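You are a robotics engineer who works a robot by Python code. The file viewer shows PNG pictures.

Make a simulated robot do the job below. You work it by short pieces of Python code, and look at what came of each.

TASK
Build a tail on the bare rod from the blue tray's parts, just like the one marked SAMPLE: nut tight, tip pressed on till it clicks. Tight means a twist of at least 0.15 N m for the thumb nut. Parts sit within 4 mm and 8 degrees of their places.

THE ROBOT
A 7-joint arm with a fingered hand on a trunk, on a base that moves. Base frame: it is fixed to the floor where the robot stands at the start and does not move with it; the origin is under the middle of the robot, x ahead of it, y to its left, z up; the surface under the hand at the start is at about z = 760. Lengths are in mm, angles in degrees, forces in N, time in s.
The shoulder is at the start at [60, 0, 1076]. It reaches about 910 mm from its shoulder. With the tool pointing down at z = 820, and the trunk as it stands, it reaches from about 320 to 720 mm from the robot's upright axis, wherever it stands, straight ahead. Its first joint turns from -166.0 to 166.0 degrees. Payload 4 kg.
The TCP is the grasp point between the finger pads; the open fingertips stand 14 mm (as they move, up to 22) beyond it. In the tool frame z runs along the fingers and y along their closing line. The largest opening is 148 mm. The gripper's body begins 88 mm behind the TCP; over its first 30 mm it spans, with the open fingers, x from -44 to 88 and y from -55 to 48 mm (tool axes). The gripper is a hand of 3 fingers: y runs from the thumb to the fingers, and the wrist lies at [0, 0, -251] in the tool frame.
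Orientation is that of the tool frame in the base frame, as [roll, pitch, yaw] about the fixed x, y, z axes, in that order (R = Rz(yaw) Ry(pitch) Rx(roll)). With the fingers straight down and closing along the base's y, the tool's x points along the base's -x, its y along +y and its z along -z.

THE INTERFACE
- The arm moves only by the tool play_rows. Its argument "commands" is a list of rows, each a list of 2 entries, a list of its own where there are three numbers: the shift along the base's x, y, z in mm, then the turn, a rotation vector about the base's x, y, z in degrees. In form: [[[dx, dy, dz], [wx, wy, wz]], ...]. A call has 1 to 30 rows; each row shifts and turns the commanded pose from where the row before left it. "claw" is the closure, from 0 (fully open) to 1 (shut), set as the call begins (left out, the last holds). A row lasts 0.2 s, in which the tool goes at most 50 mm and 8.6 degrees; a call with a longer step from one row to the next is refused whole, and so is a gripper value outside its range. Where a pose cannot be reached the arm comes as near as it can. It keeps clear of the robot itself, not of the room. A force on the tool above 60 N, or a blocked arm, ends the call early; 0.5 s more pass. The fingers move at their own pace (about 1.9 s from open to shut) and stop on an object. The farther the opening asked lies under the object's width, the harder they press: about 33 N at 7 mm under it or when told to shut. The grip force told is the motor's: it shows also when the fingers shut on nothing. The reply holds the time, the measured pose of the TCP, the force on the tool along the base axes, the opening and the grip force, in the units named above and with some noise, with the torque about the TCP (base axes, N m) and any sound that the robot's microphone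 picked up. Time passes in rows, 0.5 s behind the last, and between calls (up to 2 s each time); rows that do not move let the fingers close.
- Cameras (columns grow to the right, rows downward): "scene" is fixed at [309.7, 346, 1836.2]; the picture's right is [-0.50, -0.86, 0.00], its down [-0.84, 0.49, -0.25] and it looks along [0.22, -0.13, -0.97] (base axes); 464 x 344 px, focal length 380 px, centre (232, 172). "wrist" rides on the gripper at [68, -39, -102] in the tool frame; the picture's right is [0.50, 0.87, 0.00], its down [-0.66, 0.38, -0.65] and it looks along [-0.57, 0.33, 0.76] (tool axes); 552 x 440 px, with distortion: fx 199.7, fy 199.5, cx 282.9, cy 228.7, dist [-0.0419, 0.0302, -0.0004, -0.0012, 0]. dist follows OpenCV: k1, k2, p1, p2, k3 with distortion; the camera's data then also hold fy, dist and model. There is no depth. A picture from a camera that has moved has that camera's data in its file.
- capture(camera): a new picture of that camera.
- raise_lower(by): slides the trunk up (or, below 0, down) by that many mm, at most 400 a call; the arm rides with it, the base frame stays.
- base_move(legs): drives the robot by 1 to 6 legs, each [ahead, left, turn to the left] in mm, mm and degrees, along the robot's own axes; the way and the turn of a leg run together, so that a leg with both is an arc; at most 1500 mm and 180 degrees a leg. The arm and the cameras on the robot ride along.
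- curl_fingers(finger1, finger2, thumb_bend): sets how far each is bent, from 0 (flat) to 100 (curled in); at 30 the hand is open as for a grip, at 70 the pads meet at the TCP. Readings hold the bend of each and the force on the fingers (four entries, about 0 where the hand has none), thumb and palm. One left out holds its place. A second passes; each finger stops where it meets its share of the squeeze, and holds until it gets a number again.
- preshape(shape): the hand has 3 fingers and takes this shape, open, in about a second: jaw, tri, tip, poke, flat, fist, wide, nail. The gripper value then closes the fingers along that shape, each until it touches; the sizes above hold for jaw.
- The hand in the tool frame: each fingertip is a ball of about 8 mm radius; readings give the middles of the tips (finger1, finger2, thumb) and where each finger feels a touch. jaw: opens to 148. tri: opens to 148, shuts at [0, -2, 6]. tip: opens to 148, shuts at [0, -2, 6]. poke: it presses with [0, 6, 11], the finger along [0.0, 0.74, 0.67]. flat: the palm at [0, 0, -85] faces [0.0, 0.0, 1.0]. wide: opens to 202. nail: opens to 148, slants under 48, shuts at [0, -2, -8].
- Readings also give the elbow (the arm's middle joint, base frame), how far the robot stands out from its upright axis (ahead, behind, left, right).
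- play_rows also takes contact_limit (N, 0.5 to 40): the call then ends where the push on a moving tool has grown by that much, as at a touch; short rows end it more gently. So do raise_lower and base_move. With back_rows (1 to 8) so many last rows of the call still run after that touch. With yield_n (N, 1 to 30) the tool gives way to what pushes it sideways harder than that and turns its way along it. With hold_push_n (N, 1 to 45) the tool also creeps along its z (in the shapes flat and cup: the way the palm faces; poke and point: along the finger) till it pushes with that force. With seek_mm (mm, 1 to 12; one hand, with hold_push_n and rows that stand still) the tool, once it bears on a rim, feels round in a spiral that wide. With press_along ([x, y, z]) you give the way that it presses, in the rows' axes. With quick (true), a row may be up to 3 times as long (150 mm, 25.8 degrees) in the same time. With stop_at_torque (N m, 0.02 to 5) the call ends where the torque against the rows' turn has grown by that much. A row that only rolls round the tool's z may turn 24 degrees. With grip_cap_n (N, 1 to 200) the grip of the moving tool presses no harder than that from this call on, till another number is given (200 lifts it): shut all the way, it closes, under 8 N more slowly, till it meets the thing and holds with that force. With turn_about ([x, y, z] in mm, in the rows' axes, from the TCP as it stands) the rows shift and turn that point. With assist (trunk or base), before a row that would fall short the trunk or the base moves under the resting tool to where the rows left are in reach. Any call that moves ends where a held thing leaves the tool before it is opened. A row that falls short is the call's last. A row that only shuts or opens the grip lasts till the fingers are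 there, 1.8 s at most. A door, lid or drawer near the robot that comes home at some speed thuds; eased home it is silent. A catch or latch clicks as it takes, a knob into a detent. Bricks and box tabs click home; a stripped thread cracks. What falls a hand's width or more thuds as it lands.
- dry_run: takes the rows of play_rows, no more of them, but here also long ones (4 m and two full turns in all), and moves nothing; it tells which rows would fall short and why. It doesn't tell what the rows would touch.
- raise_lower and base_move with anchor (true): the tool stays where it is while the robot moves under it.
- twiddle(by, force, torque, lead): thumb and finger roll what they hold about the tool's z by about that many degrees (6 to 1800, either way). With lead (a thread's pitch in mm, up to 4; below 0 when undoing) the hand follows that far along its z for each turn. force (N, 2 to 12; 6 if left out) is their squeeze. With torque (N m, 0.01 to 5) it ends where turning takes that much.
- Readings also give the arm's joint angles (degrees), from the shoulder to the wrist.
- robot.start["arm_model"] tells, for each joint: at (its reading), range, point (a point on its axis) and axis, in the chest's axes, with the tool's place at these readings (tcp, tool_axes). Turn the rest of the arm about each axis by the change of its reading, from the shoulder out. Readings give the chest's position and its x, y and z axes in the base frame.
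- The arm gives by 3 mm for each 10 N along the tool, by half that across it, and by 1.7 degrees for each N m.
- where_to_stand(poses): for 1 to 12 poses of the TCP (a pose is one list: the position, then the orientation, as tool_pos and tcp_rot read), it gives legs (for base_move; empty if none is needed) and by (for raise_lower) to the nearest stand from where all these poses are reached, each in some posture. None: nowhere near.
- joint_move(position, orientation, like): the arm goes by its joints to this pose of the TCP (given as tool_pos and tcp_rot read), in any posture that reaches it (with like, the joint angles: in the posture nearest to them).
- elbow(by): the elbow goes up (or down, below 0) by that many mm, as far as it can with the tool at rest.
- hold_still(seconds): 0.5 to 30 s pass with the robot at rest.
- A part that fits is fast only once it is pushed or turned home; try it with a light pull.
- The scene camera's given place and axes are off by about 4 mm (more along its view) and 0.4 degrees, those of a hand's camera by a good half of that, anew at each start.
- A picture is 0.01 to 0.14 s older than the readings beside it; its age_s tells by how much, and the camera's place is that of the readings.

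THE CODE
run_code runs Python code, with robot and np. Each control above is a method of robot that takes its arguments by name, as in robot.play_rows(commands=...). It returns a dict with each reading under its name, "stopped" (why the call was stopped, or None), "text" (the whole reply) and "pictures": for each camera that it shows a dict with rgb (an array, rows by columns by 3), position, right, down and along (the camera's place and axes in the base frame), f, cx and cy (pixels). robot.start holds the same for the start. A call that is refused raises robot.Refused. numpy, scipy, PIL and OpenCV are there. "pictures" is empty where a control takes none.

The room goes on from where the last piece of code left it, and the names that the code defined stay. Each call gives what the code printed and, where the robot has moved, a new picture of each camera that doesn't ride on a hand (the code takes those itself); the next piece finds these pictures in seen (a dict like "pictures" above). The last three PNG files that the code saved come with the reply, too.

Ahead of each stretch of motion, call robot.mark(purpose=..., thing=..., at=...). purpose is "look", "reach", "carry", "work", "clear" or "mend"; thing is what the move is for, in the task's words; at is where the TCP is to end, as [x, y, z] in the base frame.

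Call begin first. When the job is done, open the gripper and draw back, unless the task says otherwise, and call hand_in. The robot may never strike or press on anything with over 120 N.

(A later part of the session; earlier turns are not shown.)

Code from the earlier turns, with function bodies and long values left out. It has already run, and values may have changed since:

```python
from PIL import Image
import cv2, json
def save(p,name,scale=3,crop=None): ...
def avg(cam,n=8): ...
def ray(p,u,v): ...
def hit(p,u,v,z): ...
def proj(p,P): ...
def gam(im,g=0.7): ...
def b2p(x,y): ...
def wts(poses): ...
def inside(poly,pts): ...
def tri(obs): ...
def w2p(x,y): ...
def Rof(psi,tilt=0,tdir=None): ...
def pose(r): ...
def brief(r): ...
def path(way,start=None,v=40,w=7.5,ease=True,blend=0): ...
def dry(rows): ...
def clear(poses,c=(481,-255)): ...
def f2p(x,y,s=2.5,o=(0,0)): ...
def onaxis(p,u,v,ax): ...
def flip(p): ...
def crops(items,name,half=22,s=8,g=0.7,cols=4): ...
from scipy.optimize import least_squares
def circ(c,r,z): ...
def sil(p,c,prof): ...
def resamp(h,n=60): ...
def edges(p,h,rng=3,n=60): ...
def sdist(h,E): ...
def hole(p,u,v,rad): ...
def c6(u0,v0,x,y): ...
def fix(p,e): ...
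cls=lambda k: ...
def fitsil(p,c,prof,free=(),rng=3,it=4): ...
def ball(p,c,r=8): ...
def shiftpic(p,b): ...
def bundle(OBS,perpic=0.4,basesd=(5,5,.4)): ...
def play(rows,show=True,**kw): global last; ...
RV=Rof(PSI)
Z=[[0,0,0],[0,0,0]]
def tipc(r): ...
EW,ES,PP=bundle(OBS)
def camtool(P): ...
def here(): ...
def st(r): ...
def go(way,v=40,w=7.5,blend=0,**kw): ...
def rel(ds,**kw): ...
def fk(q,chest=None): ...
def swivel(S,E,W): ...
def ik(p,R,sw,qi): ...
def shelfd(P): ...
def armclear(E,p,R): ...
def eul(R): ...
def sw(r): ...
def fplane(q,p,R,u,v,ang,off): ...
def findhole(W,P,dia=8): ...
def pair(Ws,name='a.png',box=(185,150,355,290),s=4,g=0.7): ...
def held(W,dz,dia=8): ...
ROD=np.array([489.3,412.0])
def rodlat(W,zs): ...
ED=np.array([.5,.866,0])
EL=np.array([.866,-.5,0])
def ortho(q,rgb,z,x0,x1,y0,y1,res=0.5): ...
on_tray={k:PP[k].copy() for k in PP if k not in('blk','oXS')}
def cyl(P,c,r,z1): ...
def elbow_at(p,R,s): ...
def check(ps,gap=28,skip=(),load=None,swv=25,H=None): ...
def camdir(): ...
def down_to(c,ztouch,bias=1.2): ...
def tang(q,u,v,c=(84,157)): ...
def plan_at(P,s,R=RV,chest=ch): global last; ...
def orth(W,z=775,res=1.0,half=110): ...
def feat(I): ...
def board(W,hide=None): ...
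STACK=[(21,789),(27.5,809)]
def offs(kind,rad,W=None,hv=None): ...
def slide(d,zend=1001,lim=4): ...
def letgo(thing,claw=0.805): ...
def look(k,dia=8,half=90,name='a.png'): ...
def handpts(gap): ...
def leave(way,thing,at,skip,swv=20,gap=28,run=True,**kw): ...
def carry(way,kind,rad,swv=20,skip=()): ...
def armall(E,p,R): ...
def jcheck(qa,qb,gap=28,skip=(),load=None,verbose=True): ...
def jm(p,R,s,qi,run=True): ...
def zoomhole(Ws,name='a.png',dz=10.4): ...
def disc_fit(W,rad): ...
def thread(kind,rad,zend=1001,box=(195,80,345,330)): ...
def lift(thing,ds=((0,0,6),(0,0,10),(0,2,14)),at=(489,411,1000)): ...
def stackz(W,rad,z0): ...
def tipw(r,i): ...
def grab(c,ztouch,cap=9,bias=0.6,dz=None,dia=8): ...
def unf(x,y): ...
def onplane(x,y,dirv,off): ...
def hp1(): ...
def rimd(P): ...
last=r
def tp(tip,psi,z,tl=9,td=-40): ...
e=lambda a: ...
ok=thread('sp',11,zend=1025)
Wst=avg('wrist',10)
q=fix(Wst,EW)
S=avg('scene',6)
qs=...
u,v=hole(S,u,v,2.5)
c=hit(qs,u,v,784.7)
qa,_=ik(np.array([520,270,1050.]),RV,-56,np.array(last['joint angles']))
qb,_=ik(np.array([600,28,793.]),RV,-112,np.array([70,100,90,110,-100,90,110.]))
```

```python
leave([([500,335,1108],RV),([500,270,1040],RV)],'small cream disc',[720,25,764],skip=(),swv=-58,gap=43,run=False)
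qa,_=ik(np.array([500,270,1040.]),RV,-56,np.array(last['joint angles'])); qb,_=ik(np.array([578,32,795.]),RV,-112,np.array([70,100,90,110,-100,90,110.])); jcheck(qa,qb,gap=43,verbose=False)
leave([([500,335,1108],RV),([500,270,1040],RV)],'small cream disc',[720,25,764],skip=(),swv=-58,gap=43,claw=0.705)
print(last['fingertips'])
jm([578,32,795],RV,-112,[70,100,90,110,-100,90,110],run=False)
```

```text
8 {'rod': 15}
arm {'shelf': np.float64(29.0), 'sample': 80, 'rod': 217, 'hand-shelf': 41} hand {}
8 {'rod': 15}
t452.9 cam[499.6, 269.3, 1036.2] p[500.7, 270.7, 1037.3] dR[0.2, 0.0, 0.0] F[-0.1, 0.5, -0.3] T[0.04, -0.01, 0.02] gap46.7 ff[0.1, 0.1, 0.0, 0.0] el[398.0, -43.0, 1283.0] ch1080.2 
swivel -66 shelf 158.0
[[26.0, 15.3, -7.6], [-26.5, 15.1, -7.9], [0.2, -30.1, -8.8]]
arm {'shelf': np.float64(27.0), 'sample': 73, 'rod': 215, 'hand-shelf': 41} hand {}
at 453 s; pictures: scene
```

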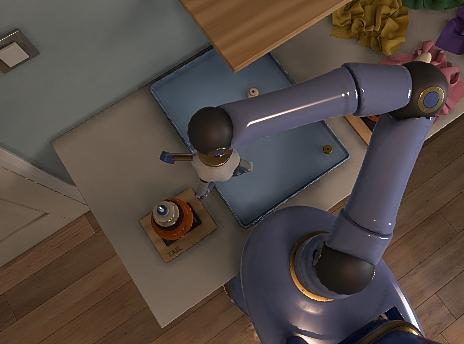

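```python
S=avg('scene',4); qs=fix(S,ES); u,v=hole(S,252.5,92,2.5); c=hit(qs,u,v,784.7); print(c.round(1)); on_tray['cS']=c.copy()
jm([578,32,795],RV,-112,[70,100,90,110,-100,90,110])
pg=np.r_[c[:2],789]; rows,ps=path([([640,30,790],RV),(pg,RV)],start=here(),blend=.5); print(check(ps,gap=46,swv=-95))
r=play(rows); print(sw(r),armall(r['elbow'],*here()),r['fingertips'])
c,W=look('cS')
```

```text
[722.5  25.4 784.7]
arm {'shelf': np.float64(27.0), 'sample': 73, 'rod': 215, 'hand-shelf': 41} hand {}
t454.9 cam[578.2, 31.5, 793.8] p[578.5, 32.4, 793.4] dR[0.1, 0.0, -0.1] F[-0.8, 0.0, -1.2] T[0.02, -0.02, -0.01] gap46.7 ff[0.1, 0.1, 0.0, 0.1] el[315.0, -153.0, 987.0] ch1080.3  [77.1, 106.4, 94.1, 120.3, -102.2, 101.6, 101.5] -106 {'shelf': np.float64(53.0), 'sample': 87, 'rod': 300}
{'shelf': 12, 'cS': 5}
t456.6 cam[722.6, 27.5, 789.9] p[722.3, 27.8, 790.3] dR[-0.1, -0.0, 0.4] F[0.7, 0.2, 0.1] T[-0.03, -0.02, 0.03] gap46.7 ff[0.1, 0.0, 0.0, 0.0] el[423.0, -104.0, 1034.0] ch1080.8 
-97 {'shelf': np.float64(12.0), 'sample': 70, 'rod': 302} [[26.0, 15.3, -7.6], [-26.5, 15.1, -7.9], [0.2, -30.1, -8.8]]
cS [724.7  26.9 784.7] hand [722.6  27.5 789.9]
at 457 s; pictures: scene, a.png
```

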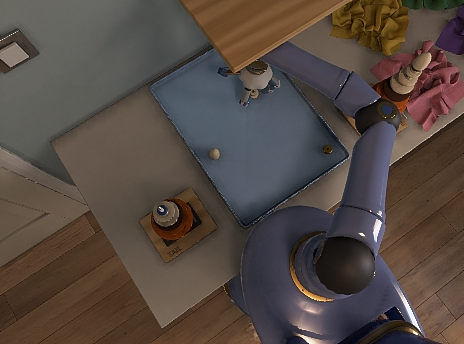

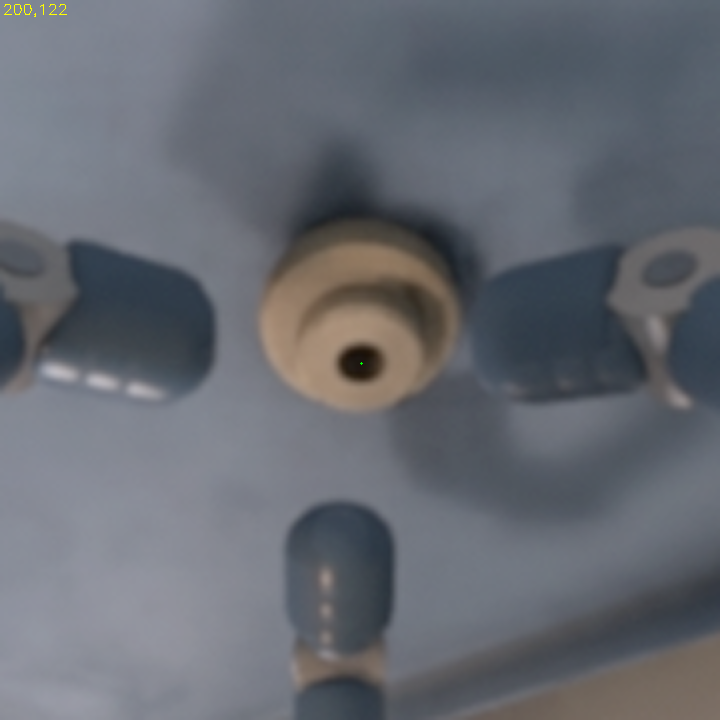

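```python
r=grab(c,763.5,dz=21.5); W=avg('wrist',3); print(held(W,22.3).round(1)); pair([Wg,W])
```

```text
t458.9 cam[725.0, 24.9, 762.7] p[725.4, 25.4, 763.2] dR[-0.2, -0.0, 0.4] F[-0.1, -0.3, -0.2] T[0.03, -0.02, 0.03] gap38.2 ff[3.2, 3.7, 2.6, 0.1] el[424.0, -97.0, 1028.0] ch1080.7 stopped in row 9: the force on the tool changed by as much as was asked; the commanded pose now lies on the row's line, as far along as the tool got
  off centre [-1.9 -0.4  0. ]
t460.0 cam[725.1, 25.0, 763.1] p[725.5, 25.5, 763.5] dR[-0.2, -0.0, 0.4] F[-0.1, 0.7, 1.6] T[0.01, 0.0, 0.03] gap33.5 ff[5.3, 5.5, 5.3, 0.1] el[424.0, -97.0, 1028.0] ch1080.8 mean force: [-0.03, -0.28, 1.78]
(array([-0.56993166, -2.14586412, -9.73333333]), np.float64(22.858966787926363)) [[12.6, 8.9, -10.2], [-13.9, 8.8, -9.4], [-2.1, -19.7, -7.8]]
[ -0.4 -12.8  22.3]
at 460 s; pictures: scene, a.png
```

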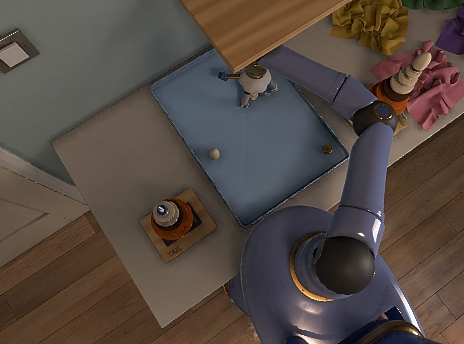

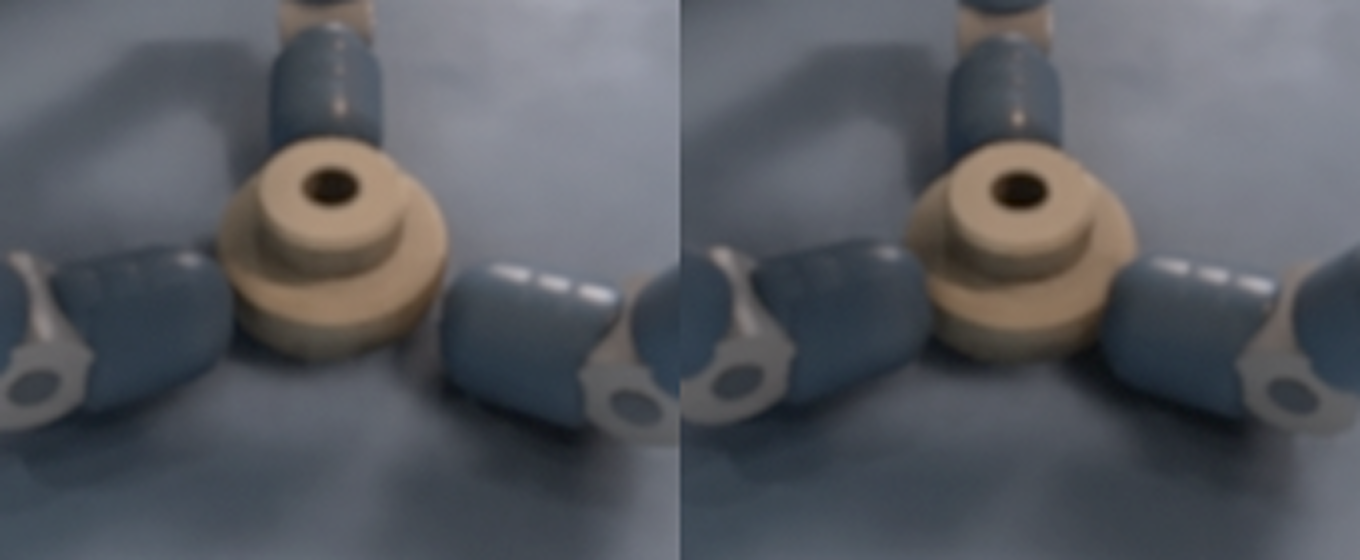

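```python
def held2(W,dz,uv,rad=9):
    p,R=camtool(W); u,v=hole(W,uv[0],uv[1],rad); return hit(fix(W,EW),u,v,p[2]+dz)-p,(u,v)
hv0,uv0=held2(W,784.7-camtool(W)[0][2],(281,241.5)); print(hv0.round(1),uv0); print(disc_fit(W,18) if False else '')
on_tray.pop('cS')
lift('small cream disc',ds=((0,0,6),(-3,0,8),(-10,0,8)),at=(489,411,1032))
rows,ps=path([([592,32,794],RV)],start=here(),blend=.9); print(check(ps,gap=33,swv=-97))
r=play(rows,grip_cap_n=12); print(sw(r),armall(r['elbow'],*here()))
r=carry([([550,70,860],RV),([510,320,1108],RV)],'sp',18,swv=-80); print(sw(r))
W=avg('wrist',4); hv,uv=held2(W,hv0[2],uv0); print(hv.round(1),uv); d,hv,W=offs('sp',18,W,hv); pair([W],box=(195,80,345,330),s=4)
```

```text
[-3.2  1.2 21.6] (np.float64(281.4934969682061), np.float64(241.68994489164393))

t461.1 cam[710.5, 25.2, 783.0] p[710.6, 27.1, 783.9] dR[-0.1, -0.2, 0.4] F[0.0, -0.4, 0.3] T[-0.01, 0.03, 0.03] gap33.4 ff[5.1, 5.4, 4.7, 0.0] el[417.0, -109.0, 1039.0] ch1080.8 
{'shelf': 14}
t462.6 cam[592.3, 32.3, 793.3] p[591.2, 32.2, 795.4] dR[-0.0, 0.0, 0.0] F[0.4, -0.5, 0.0] T[0.0, -0.01, -0.01] gap32.5 ff[6.9, 8.1, 6.9, 0.0] el[327.0, -155.0, 1032.0] ch1083.3 
-97 {'shelf': np.float64(42.0), 'sample': 86, 'rod': 303}
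16 {'rod': 12}
t466.2 cam[490.8, 413.2, 1090.0] p[491.3, 413.6, 1091.3] dR[-0.1, 0.1, -0.1] F[0.1, 0.0, -0.5] T[0.01, -0.03, 0.0] gap32.5 ff[8.1, 8.4, 6.4, 0.1] el[442.0, 95.0, 1320.0] ch1080.5 
-59
[-2.8  1.2 21.6] (np.float64(281.92139078812056), np.float64(241.5457351425841))
  hole off the rod: side -1.3 depth 1.4 (z 1090.0)
at 466 s; pictures: scene, a.png
```

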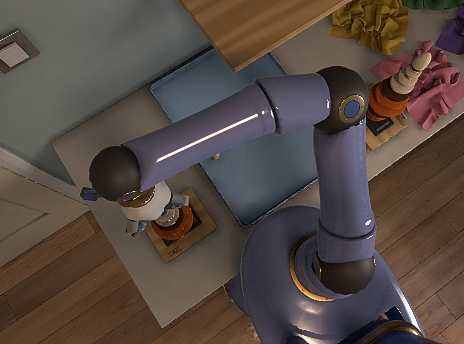

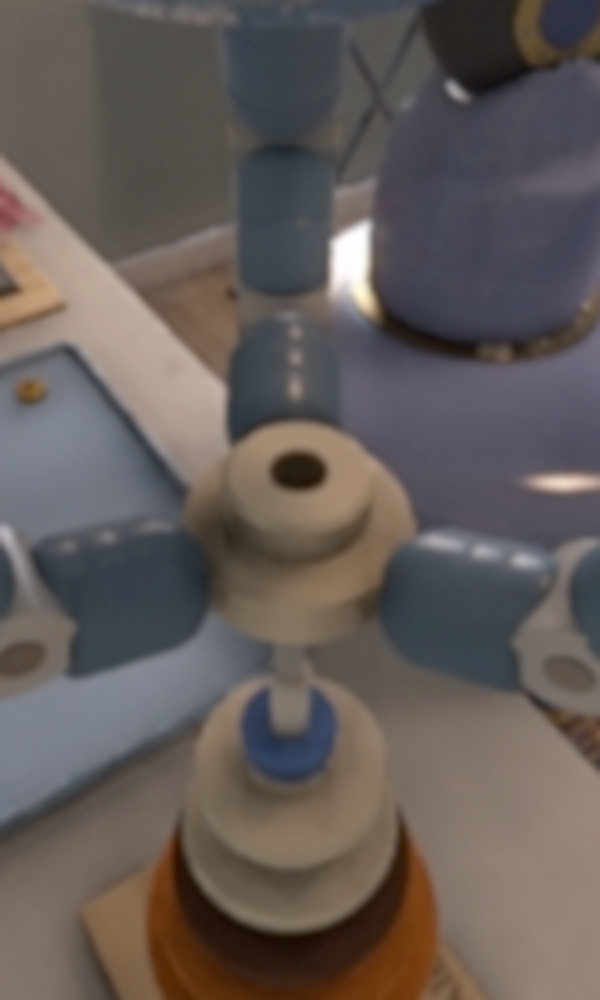

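```python
r=rel([(d[0],d[1],-4),(0,0,-4)]); d,_,W0=offs('sp',18,hv=hv)
r=slide(d,1034,lim=3.5); d,_,W=offs('sp',18,hv=hv); pair([W0,W],box=(195,80,345,330),s=4)
```

```text
t466.9 cam[492.0, 410.1, 1080.5] p[493.0, 410.7, 1081.5] dR[-0.1, 0.2, -0.1] F[0.1, -0.3, -0.9] T[0.02, 0.01, -0.02] gap32.5 ff[8.1, 8.3, 6.5, 0.0] el[441.0, 88.0, 1314.0] ch1080.6 
  hole off the rod: side 0.7 depth 0.5 (z 1080.5)
t469.6 cam[491.0, 410.1, 1033.1] p[490.7, 411.1, 1033.9] dR[-0.2, 0.1, -0.1] F[0.5, 0.6, -0.4] T[-0.01, 0.03, -0.01] gap32.5 ff[6.7, 7.5, 7.2, 0.0] el[450.0, 86.0, 1309.0] ch1080.6 
  hole off the rod: side -0.1 depth -0.2 (z 1033.1)
at 470 s; pictures: scene, a.png
```

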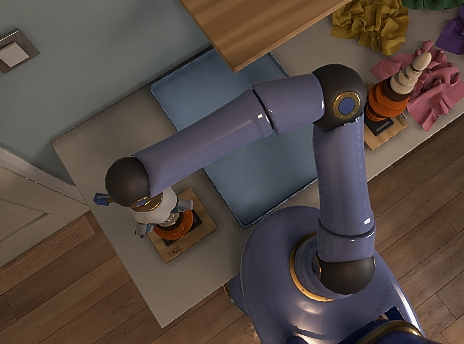

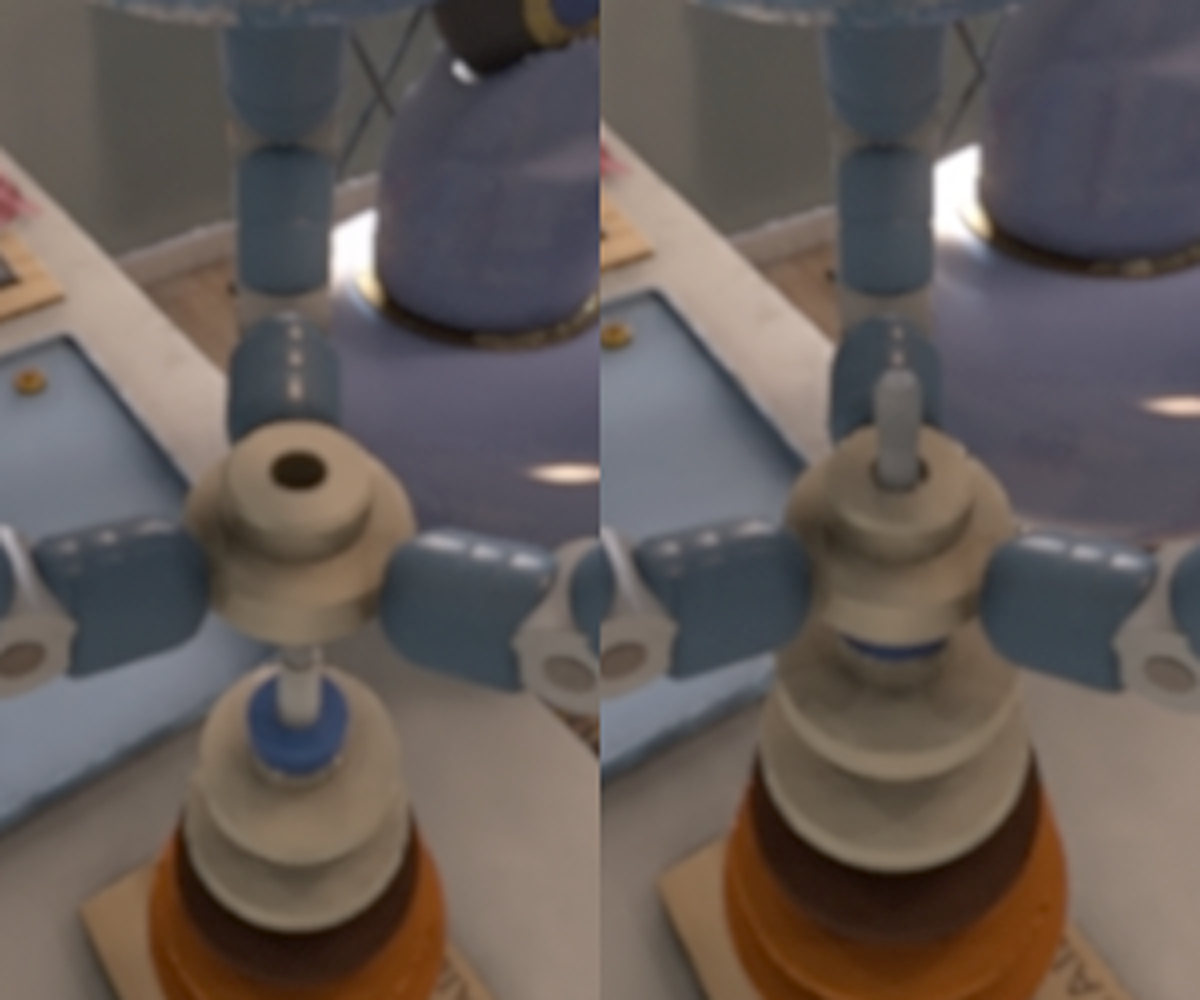

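```python
r=rel([(0,0,-1.5)]*3,contact_limit=2)
W=letgo('small cream disc',claw=0.72); print(here()[0]); Wst=avg('wrist',10); pair([Wst],box=(230,150,310,250),s=10)
q=fix(Wst,EW)
for z in(1044,1054,1060,1066,1073,1076): 
    uv=proj(q,[np.r_[ROD,z],np.r_[ROD+3.7*ED[:2],z]]); print(z,((551-uv[:,0]-230+.5)*10).round(),((439-uv[:,1]-150+.5)*10).round())
STACK.append((18,1054))
S=avg('scene',10); qs=fix(S,ES); u,v=proj(qs,on_tray['nut'])[0]; u2,v2=proj(qs,[614,222,790])[0]; u3,v3=proj(qs,[482,-245,1075])[0]
crops([(S,u,v),(S,u2,v2),(S,u3,v3)],'b.png',half=20,s=10,cols=3)
```

```text
t470.5 cam[491.1, 409.5, 1031.3] p[491.1, 410.9, 1030.6] dR[0.0, 0.2, -0.1] F[0.0, 1.1, 0.7] T[-0.02, 0.0, -0.01] gap32.5 ff[7.1, 7.1, 7.5, 0.0] el[450.0, 90.0, 1306.0] ch1080.6 
t471.8 cam[491.0, 409.4, 1030.9] p[491.0, 410.7, 1030.3] dR[-0.0, 0.3, -0.0] F[0.7, 0.4, 0.2] T[0.0, 0.01, -0.02] gap40.0 ff[0.1, 0.0, 0.0, 0.1] el[450.0, 90.0, 1306.0] ch1080.6 mean force: [0.32, 0.51, -0.01]
[ 490.97087504  409.351405   1030.93427332]
1044 [391. 391.] [602. 650.]
1054 [392. 392.] [484. 532.]
1060 [393. 393.] [405. 454.]
1066 [394. 394.] [319. 368.]
1073 [395. 395.] [209. 257.]
1076 [395. 396.] [158. 206.]
at 472 s; pictures: scene, a.png, b.png
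```

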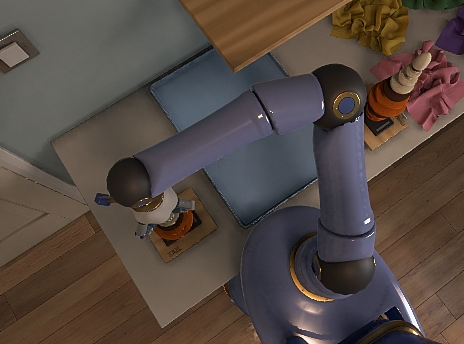

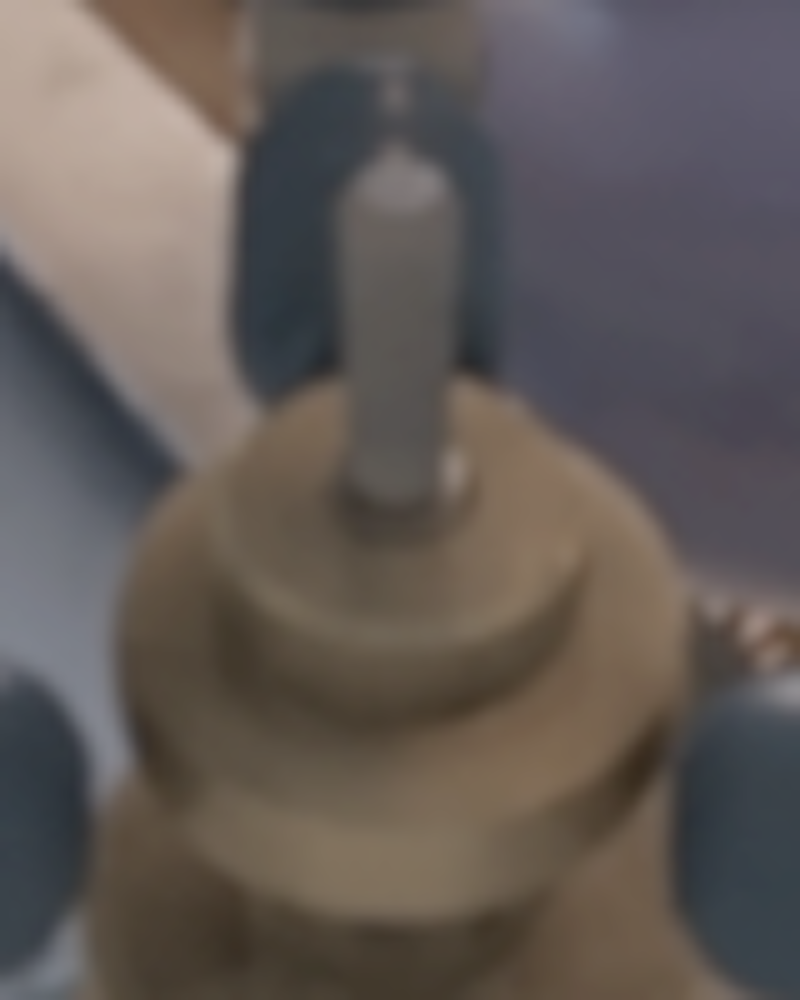

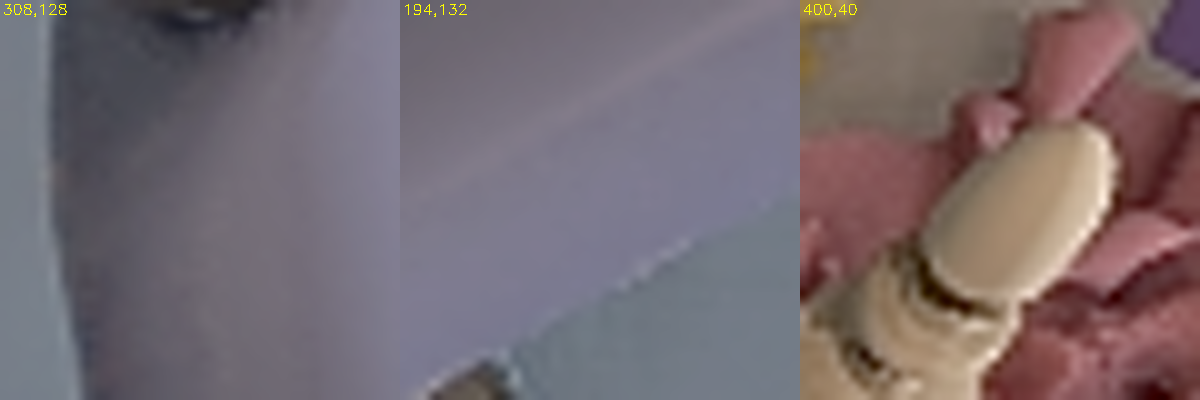

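```python
Rn=Rof(-145); N=on_tray['nut']
way=[([500,335,1108],RV),([480,100,905],Rof(-135)),([N[0],N[1]+2,815],Rn),([N[0],N[1]+2,797],Rn)]
p,R=here(); rows,ps=path([(np.array([p[0],p[1],1106]),R)]+way,start=(p,R),blend=.6); dry(rows)
for s in(-40,-60,-75): print(s,[armall(elbow_at(a,b,s)[0],a,b) for a,b in ps[-6::5]])
leave(way,'thumb nut',[459,-70,764],skip=(),swv=-58,gap=34,run=False)
```

```text
DRY every row is in reach
fingertips at the last pose, as now bent (base frame): [[484.0, -78.0, 806.0], [436.0, -83.0, 805.0], [457.0, -38.0, 805.0]]
-40 [{'shelf': np.float64(136.0), 'sample': 233, 'rod': 295}, {'shelf': np.float64(169.0), 'sample': 117, 'rod': 301}]
-60 [{'shelf': np.float64(136.0), 'sample': 192, 'rod': 295}, {'shelf': np.float64(169.0), 'sample': 114, 'rod': 301}]
-75 [{'shelf': np.float64(136.0), 'sample': 159, 'rod': 295}, {'shelf': np.float64(169.0), 'sample': 113, 'rod': 301}]
18 {'rod': 10, 'nut': 22}
at 472 s; pictures: scene
```

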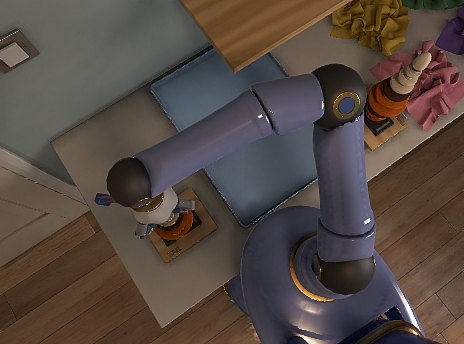

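```python
leave(way,'thumb nut',[459,-70,764],skip=(),swv=-58,gap=40); print(last['joint angles'])
W=avg('wrist',6); c,uv=findhole(W,N,6); print(c.round(1),here()[0].round(1)); Image.fromarray(cv2.resize(gam(flip(W),.7),None,fx=2,fy=2,interpolation=cv2.INTER_CUBIC)).save('w.png'); crops([(W,*uv,[uv])],'a.png',half=35,s=12,cols=1)
```

```text
18 {'rod': 13, 'nut': 23}
t475.9 cam[459.5, -68.3, 795.1] p[458.9, -68.6, 796.1] dR[0.3, -0.1, -25.1] F[-0.6, -0.9, -0.6] T[0.0, 0.03, -0.02] gap40.7 ff[0.0, 0.0, 0.0, 0.0] el[164.0, -176.0, 1125.0] ch1078.9 
swivel -77 shelf 170.0
[104.0, 81.0, 79.3, 131.4, -90.1, 75.8, 111.6]
[459.8 -69.3 776.1] [459.5 -68.3 795.1]
at 476 s; pictures: scene, w.png, a.png
```

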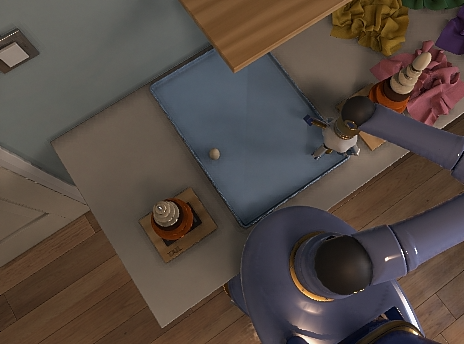

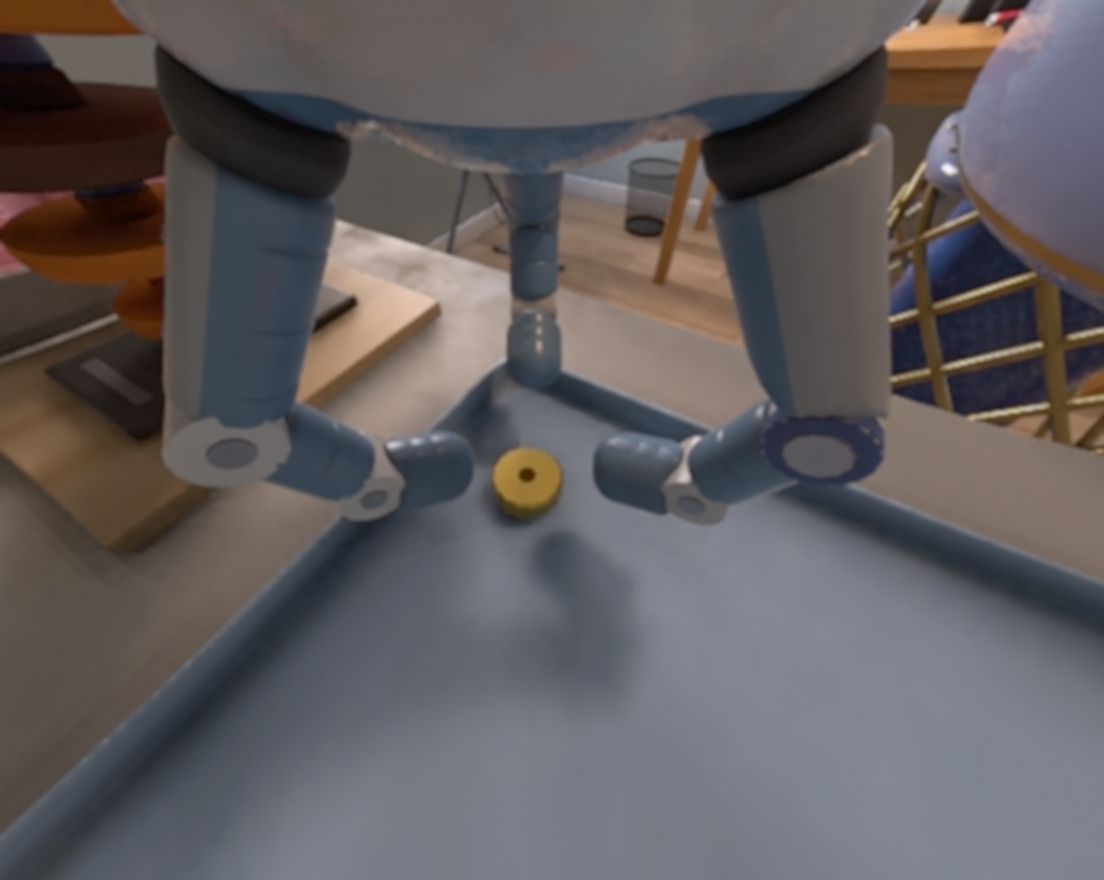

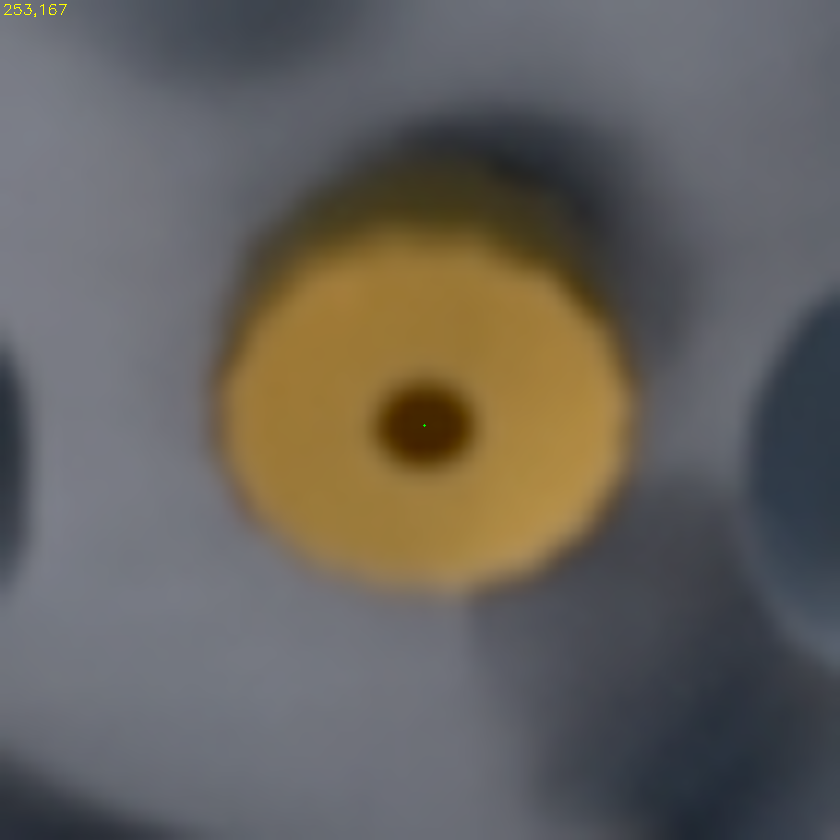

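```python
q=fix(W,EW)
for x,y in[(100,745),(250,605),(330,525),(450,410),(490,373)]: print('right outer top',hit(q,*unf(x,y),778).round(1))
for x,y in[(590,378),(690,419),(900,502),(1100,585)]: print('near outer top',hit(q,*unf(x,y),778).round(1))
for x,y in[(600,412),(900,540),(1100,630)]: print('near floor',hit(q,*unf(x,y),764.7).round(1))
f=lambda x:sil(q,x[:2],[(x[2],x[3]),(x[2],764.7)]); x=np.array([c[0],c[1],12.6,775.])
for rng in(3,1.5,1.5):
    E_=edges(W,f(x),rng,90); s_=least_squares(lambda x:np.r_[sdist(f(x),E_),3*(proj(q,[x[0],x[1],x[3]])[0]-uv)],x,loss='cauchy',f_scale=.3); x=s_.x
print(x.round(1)); crops([(W,*uv,f(x))],'a.png',half=35,s=12,cols=1)
pair([W],name='b.png',box=(180,150,380,290),s=6)
```

```text
right outer top [ 576.6 -106.3  778. ]
right outer top [ 542.4 -107.6  778. ]
right outer top [ 513.6 -109.7  778. ]
right outer top [ 453.5 -112.3  778. ]
right outer top [ 426.9 -113.1  778. ]
near outer top [404.3 -75.2 778. ]
near outer top [402.  -30.4 778. ]
near outer top [396.9  42.5 778. ]
near outer top [396.6  87.  778. ]
near floor [407.9 -66.3 764.7]
near floor [400.5  50.7 764.7]
near floor [400.2  96.2 764.7]
[460.1 -69.3  11.9 777. ]
at 476 s; pictures: a.png, b.png
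```

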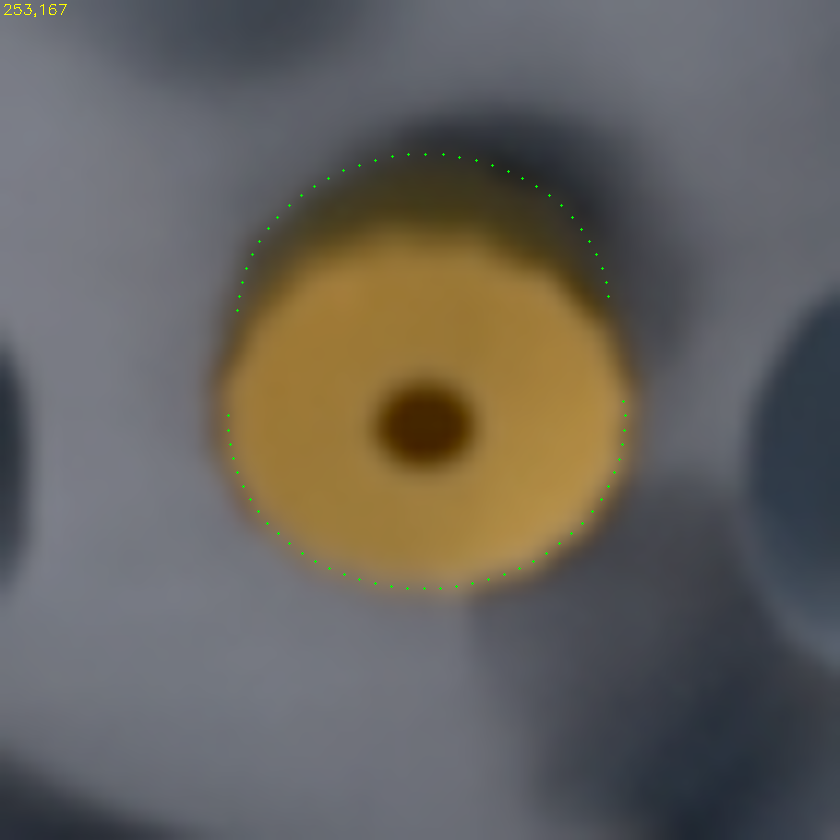

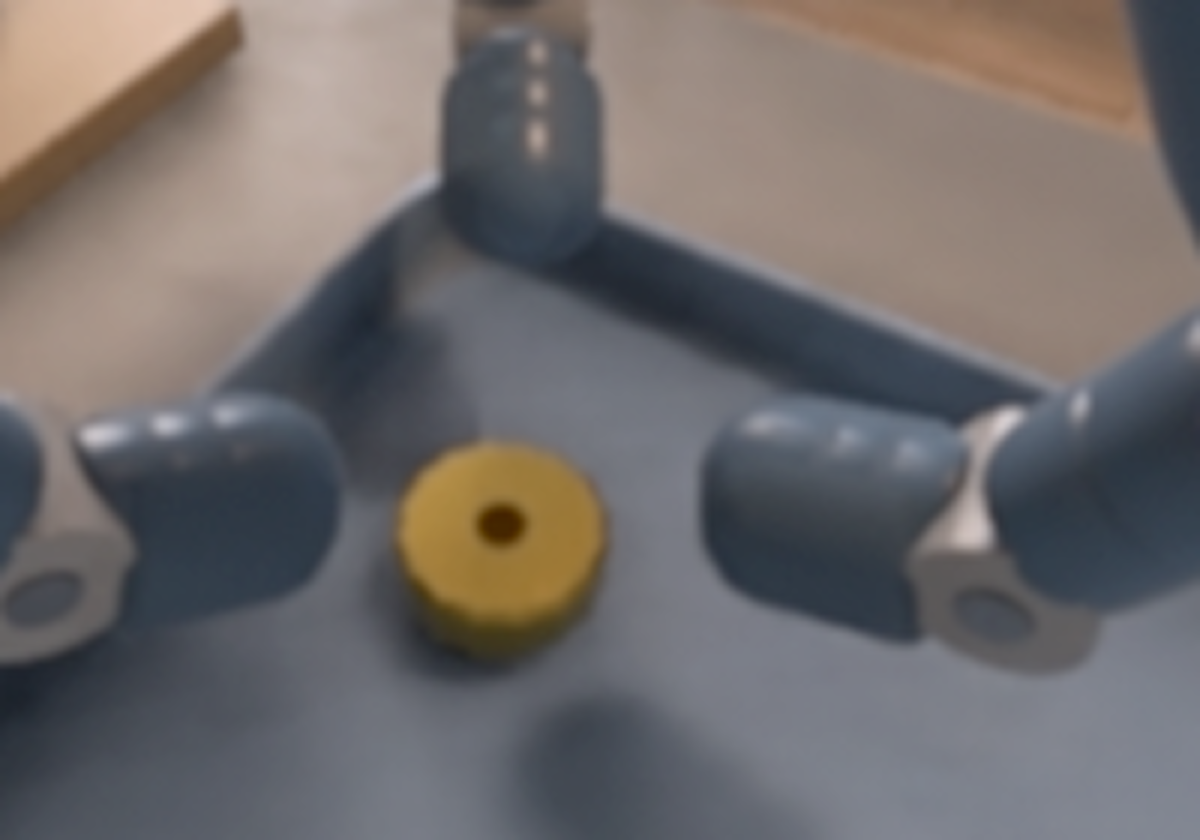

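```python
c=np.array([460.1,-69.3,776.7]); print(camdir())
p,_=here(); d=c-p+camdir()*1.5
r=rel([(d[0]/2,d[1]/2,-5),(d[0]/2,d[1]/2,-5),(0,0,-4)],claw=0.782); print(r['fingertips'])
W=avg('wrist',3); c2,uv=findhole(W,c,6); print(c2.round(1))
r=down_to(c2,763.5,1.5); print(r.get('touch'))
Wg=avg('wrist',3); hv,uv=held2(Wg,776.7-here()[0][2],proj(fix(Wg,EW),c2)[0],7); print(hv.round(1)); pair([Wg],s=6)
```

```text
[0.82157294 0.57010342 0.        ]
t476.9 cam[460.2, -68.9, 782.4] p[460.7, -67.6, 782.4] dR[0.2, -0.2, -25.1] F[-0.3, 0.4, 0.3] T[-0.01, -0.01, -0.01] gap34.6 ff[0.1, 0.1, 0.0, 0.0] el[167.0, -178.0, 1121.0] ch1078.9 
[[19.9, 11.8, -10.0], [-19.6, 10.9, -10.0], [-0.4, -25.1, -9.5]]
[459.2 -70.6 776.7]
t478.9 cam[461.0, -68.4, 764.4] p[460.1, -69.2, 763.4] dR[0.2, -0.1, -25.0] F[0.1, -0.6, 0.4] T[0.03, 0.02, 0.0] gap32.9 ff[0.0, 0.4, 0.3, 0.0] el[171.0, -179.0, 1105.0] ch1080.7 stopped in row 7: the force on the tool changed by as much as was asked; the commanded pose now lies on the row's line, as far along as the tool got
[None, [-18.0, 10.2, -1.5], [-0.2, -23.9, -0.2]]
[-2.1 -1.7 12.3]
at 479 s; pictures: scene, a.png
```

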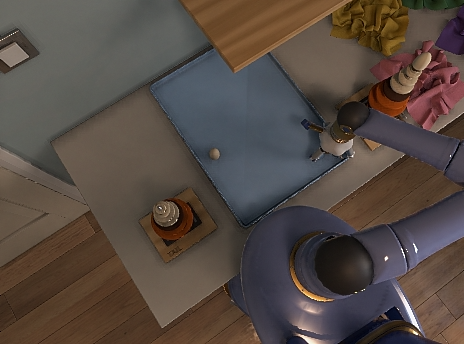

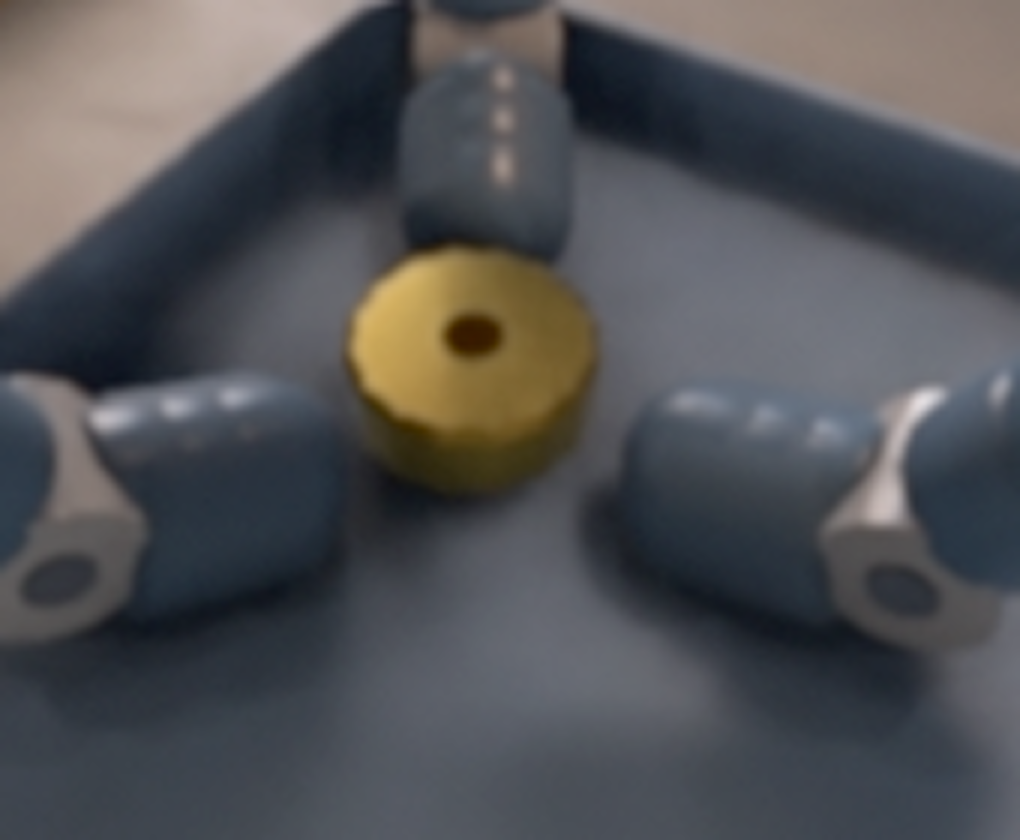

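```python
r=play([Z,Z],claw=1.0,grip_cap_n=9,hold_push_n=2); print(tipc(r),r.get('touch'))
W=avg('wrist',4); hvn,uvn=held2(W,776.7-here()[0][2],uv,7); print(hvn.round(1),uvn); pair([Wg,W],s=5); Wn0=W
```

```text
t480.6 cam[461.6, -68.3, 761.5] p[460.8, -67.4, 762.5] dR[0.2, -0.1, -25.0] F[0.6, 0.0, 1.0] T[-0.04, -0.03, 0.0] gap22.7 ff[7.2, 6.0, 5.2, 0.1] el[171.0, -179.0, 1105.0] ch1080.8 mean force: [0.01, -0.02, 0.49]
(array([ 0.62489667,  0.1857756 , -9.4       ]), np.float64(18.096568045242595)) [[10.8, 5.9, -9.2], [-10.3, 6.8, -8.2], [2.7, -11.4, -9.0]]
[-0.2  0.3 15.2] (np.float64(286.49272766113387), np.float64(233.29431041561514))
at 481 s; pictures: scene, a.png
```

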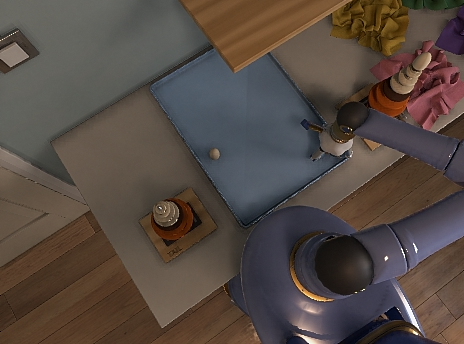

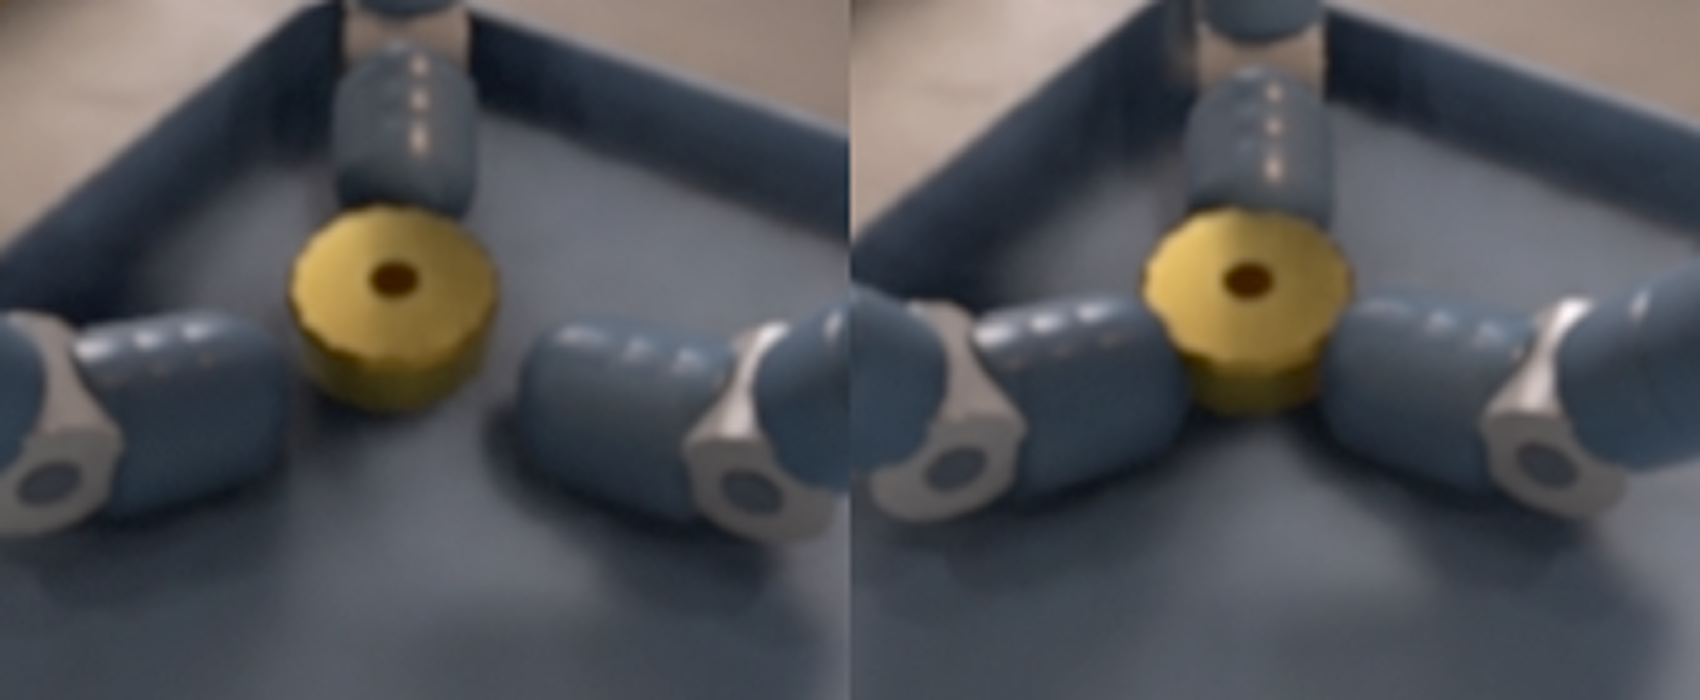

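```python
on_tray.pop('nut')
lift('thumb nut',ds=((0,0,6),(0.5,0.5,10),(1,2,16)),at=(489,411,1072))
r=carry([([465,-45,840],Rof(-142)),([490,120,950],Rof(-130)),([505,320,1108],RV)],'sp',13,swv=-60); print(sw(r),tipc(r),r['touch'])
W=avg('wrist',6); hv,uv=held2(W,12.5,uvn,7); print(hv.round(2),uv); d,hv,W=offs('sp',13,W,hv); pair([W],box=(220,160,320,290),s=8)
print(rodlat(W,[1058,1062,1066])[0], (here()[0]+hv)[:2]@EL[:2]-ROD@EL[:2])
```

```text
t481.7 cam[464.5, -66.3, 793.6] p[463.3, -65.4, 795.5] dR[0.2, -0.3, -25.1] F[-0.4, -0.3, -0.3] T[0.02, 0.01, 0.04] gap22.7 ff[6.6, 5.8, 5.2, 0.1] el[168.0, -176.0, 1126.0] ch1080.9 
17 {'rod': 12}
t485.5 cam[485.3, 413.6, 1086.4] p[485.7, 414.1, 1087.8] dR[-0.3, 0.0, -0.2] F[-0.2, 0.7, 0.0] T[0.0, -0.01, 0.0] gap21.1 ff[9.8, 8.6, 6.6, 0.1] el[422.0, 94.0, 1338.0] ch1080.5 
-52 (array([ 0.62497615,  0.183256  , -9.1       ]), np.float64(18.09778267881946)) [[11.7, 5.8, -8.6], [-9.3, 7.8, -9.7], [3.0, -11.9, -8.7]]
[-0.61 -1.73 12.5 ] (np.float64(287.66758541848196), np.float64(232.68809578446604))
  hole off the rod: side -3.5 depth -1.4 (z 1086.4)
[ 5.95  1.35 -6.5 ] -3.957555837769519
at 486 s; pictures: scene, a.png
```

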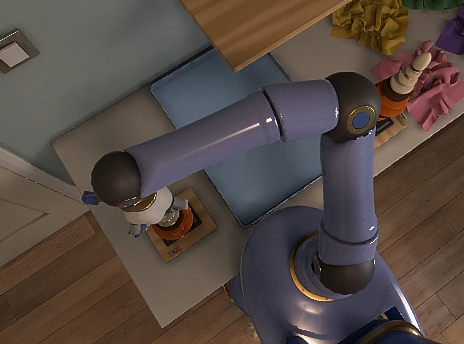

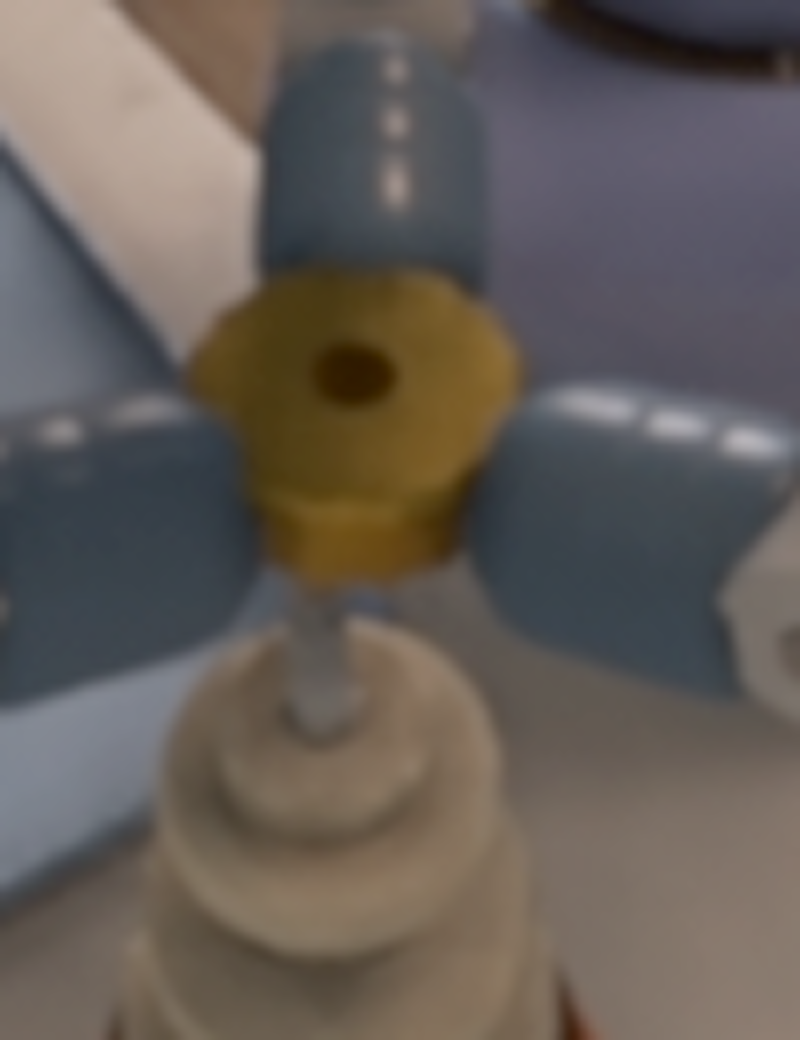

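```python
def nutoff(show=True):
    W=avg('wrist',8); hv,uv=held2(W,12.5,uvn,7); d,hv,W=offs('sp',13,W,hv); return d,hv,W
r=rel([(d[0]*.7,d[1]*.7,-4),(d[0]*.3,d[1]*.3,-4)]); d,hv,W=nutoff(); pair([W],box=(220,160,320,290),s=8)
```

```text
t486.4 cam[490.3, 411.4, 1079.4] p[490.8, 412.2, 1078.6] dR[-0.3, -0.0, -0.2] F[-0.3, 0.5, -0.5] T[0.01, 0.0, 0.0] gap21.1 ff[9.8, 8.6, 6.5, 0.1] el[424.0, 94.0, 1337.0] ch1080.5 
  hole off the rod: side 1.1 depth 0.5 (z 1079.4)
at 486 s; pictures: scene, a.png
```

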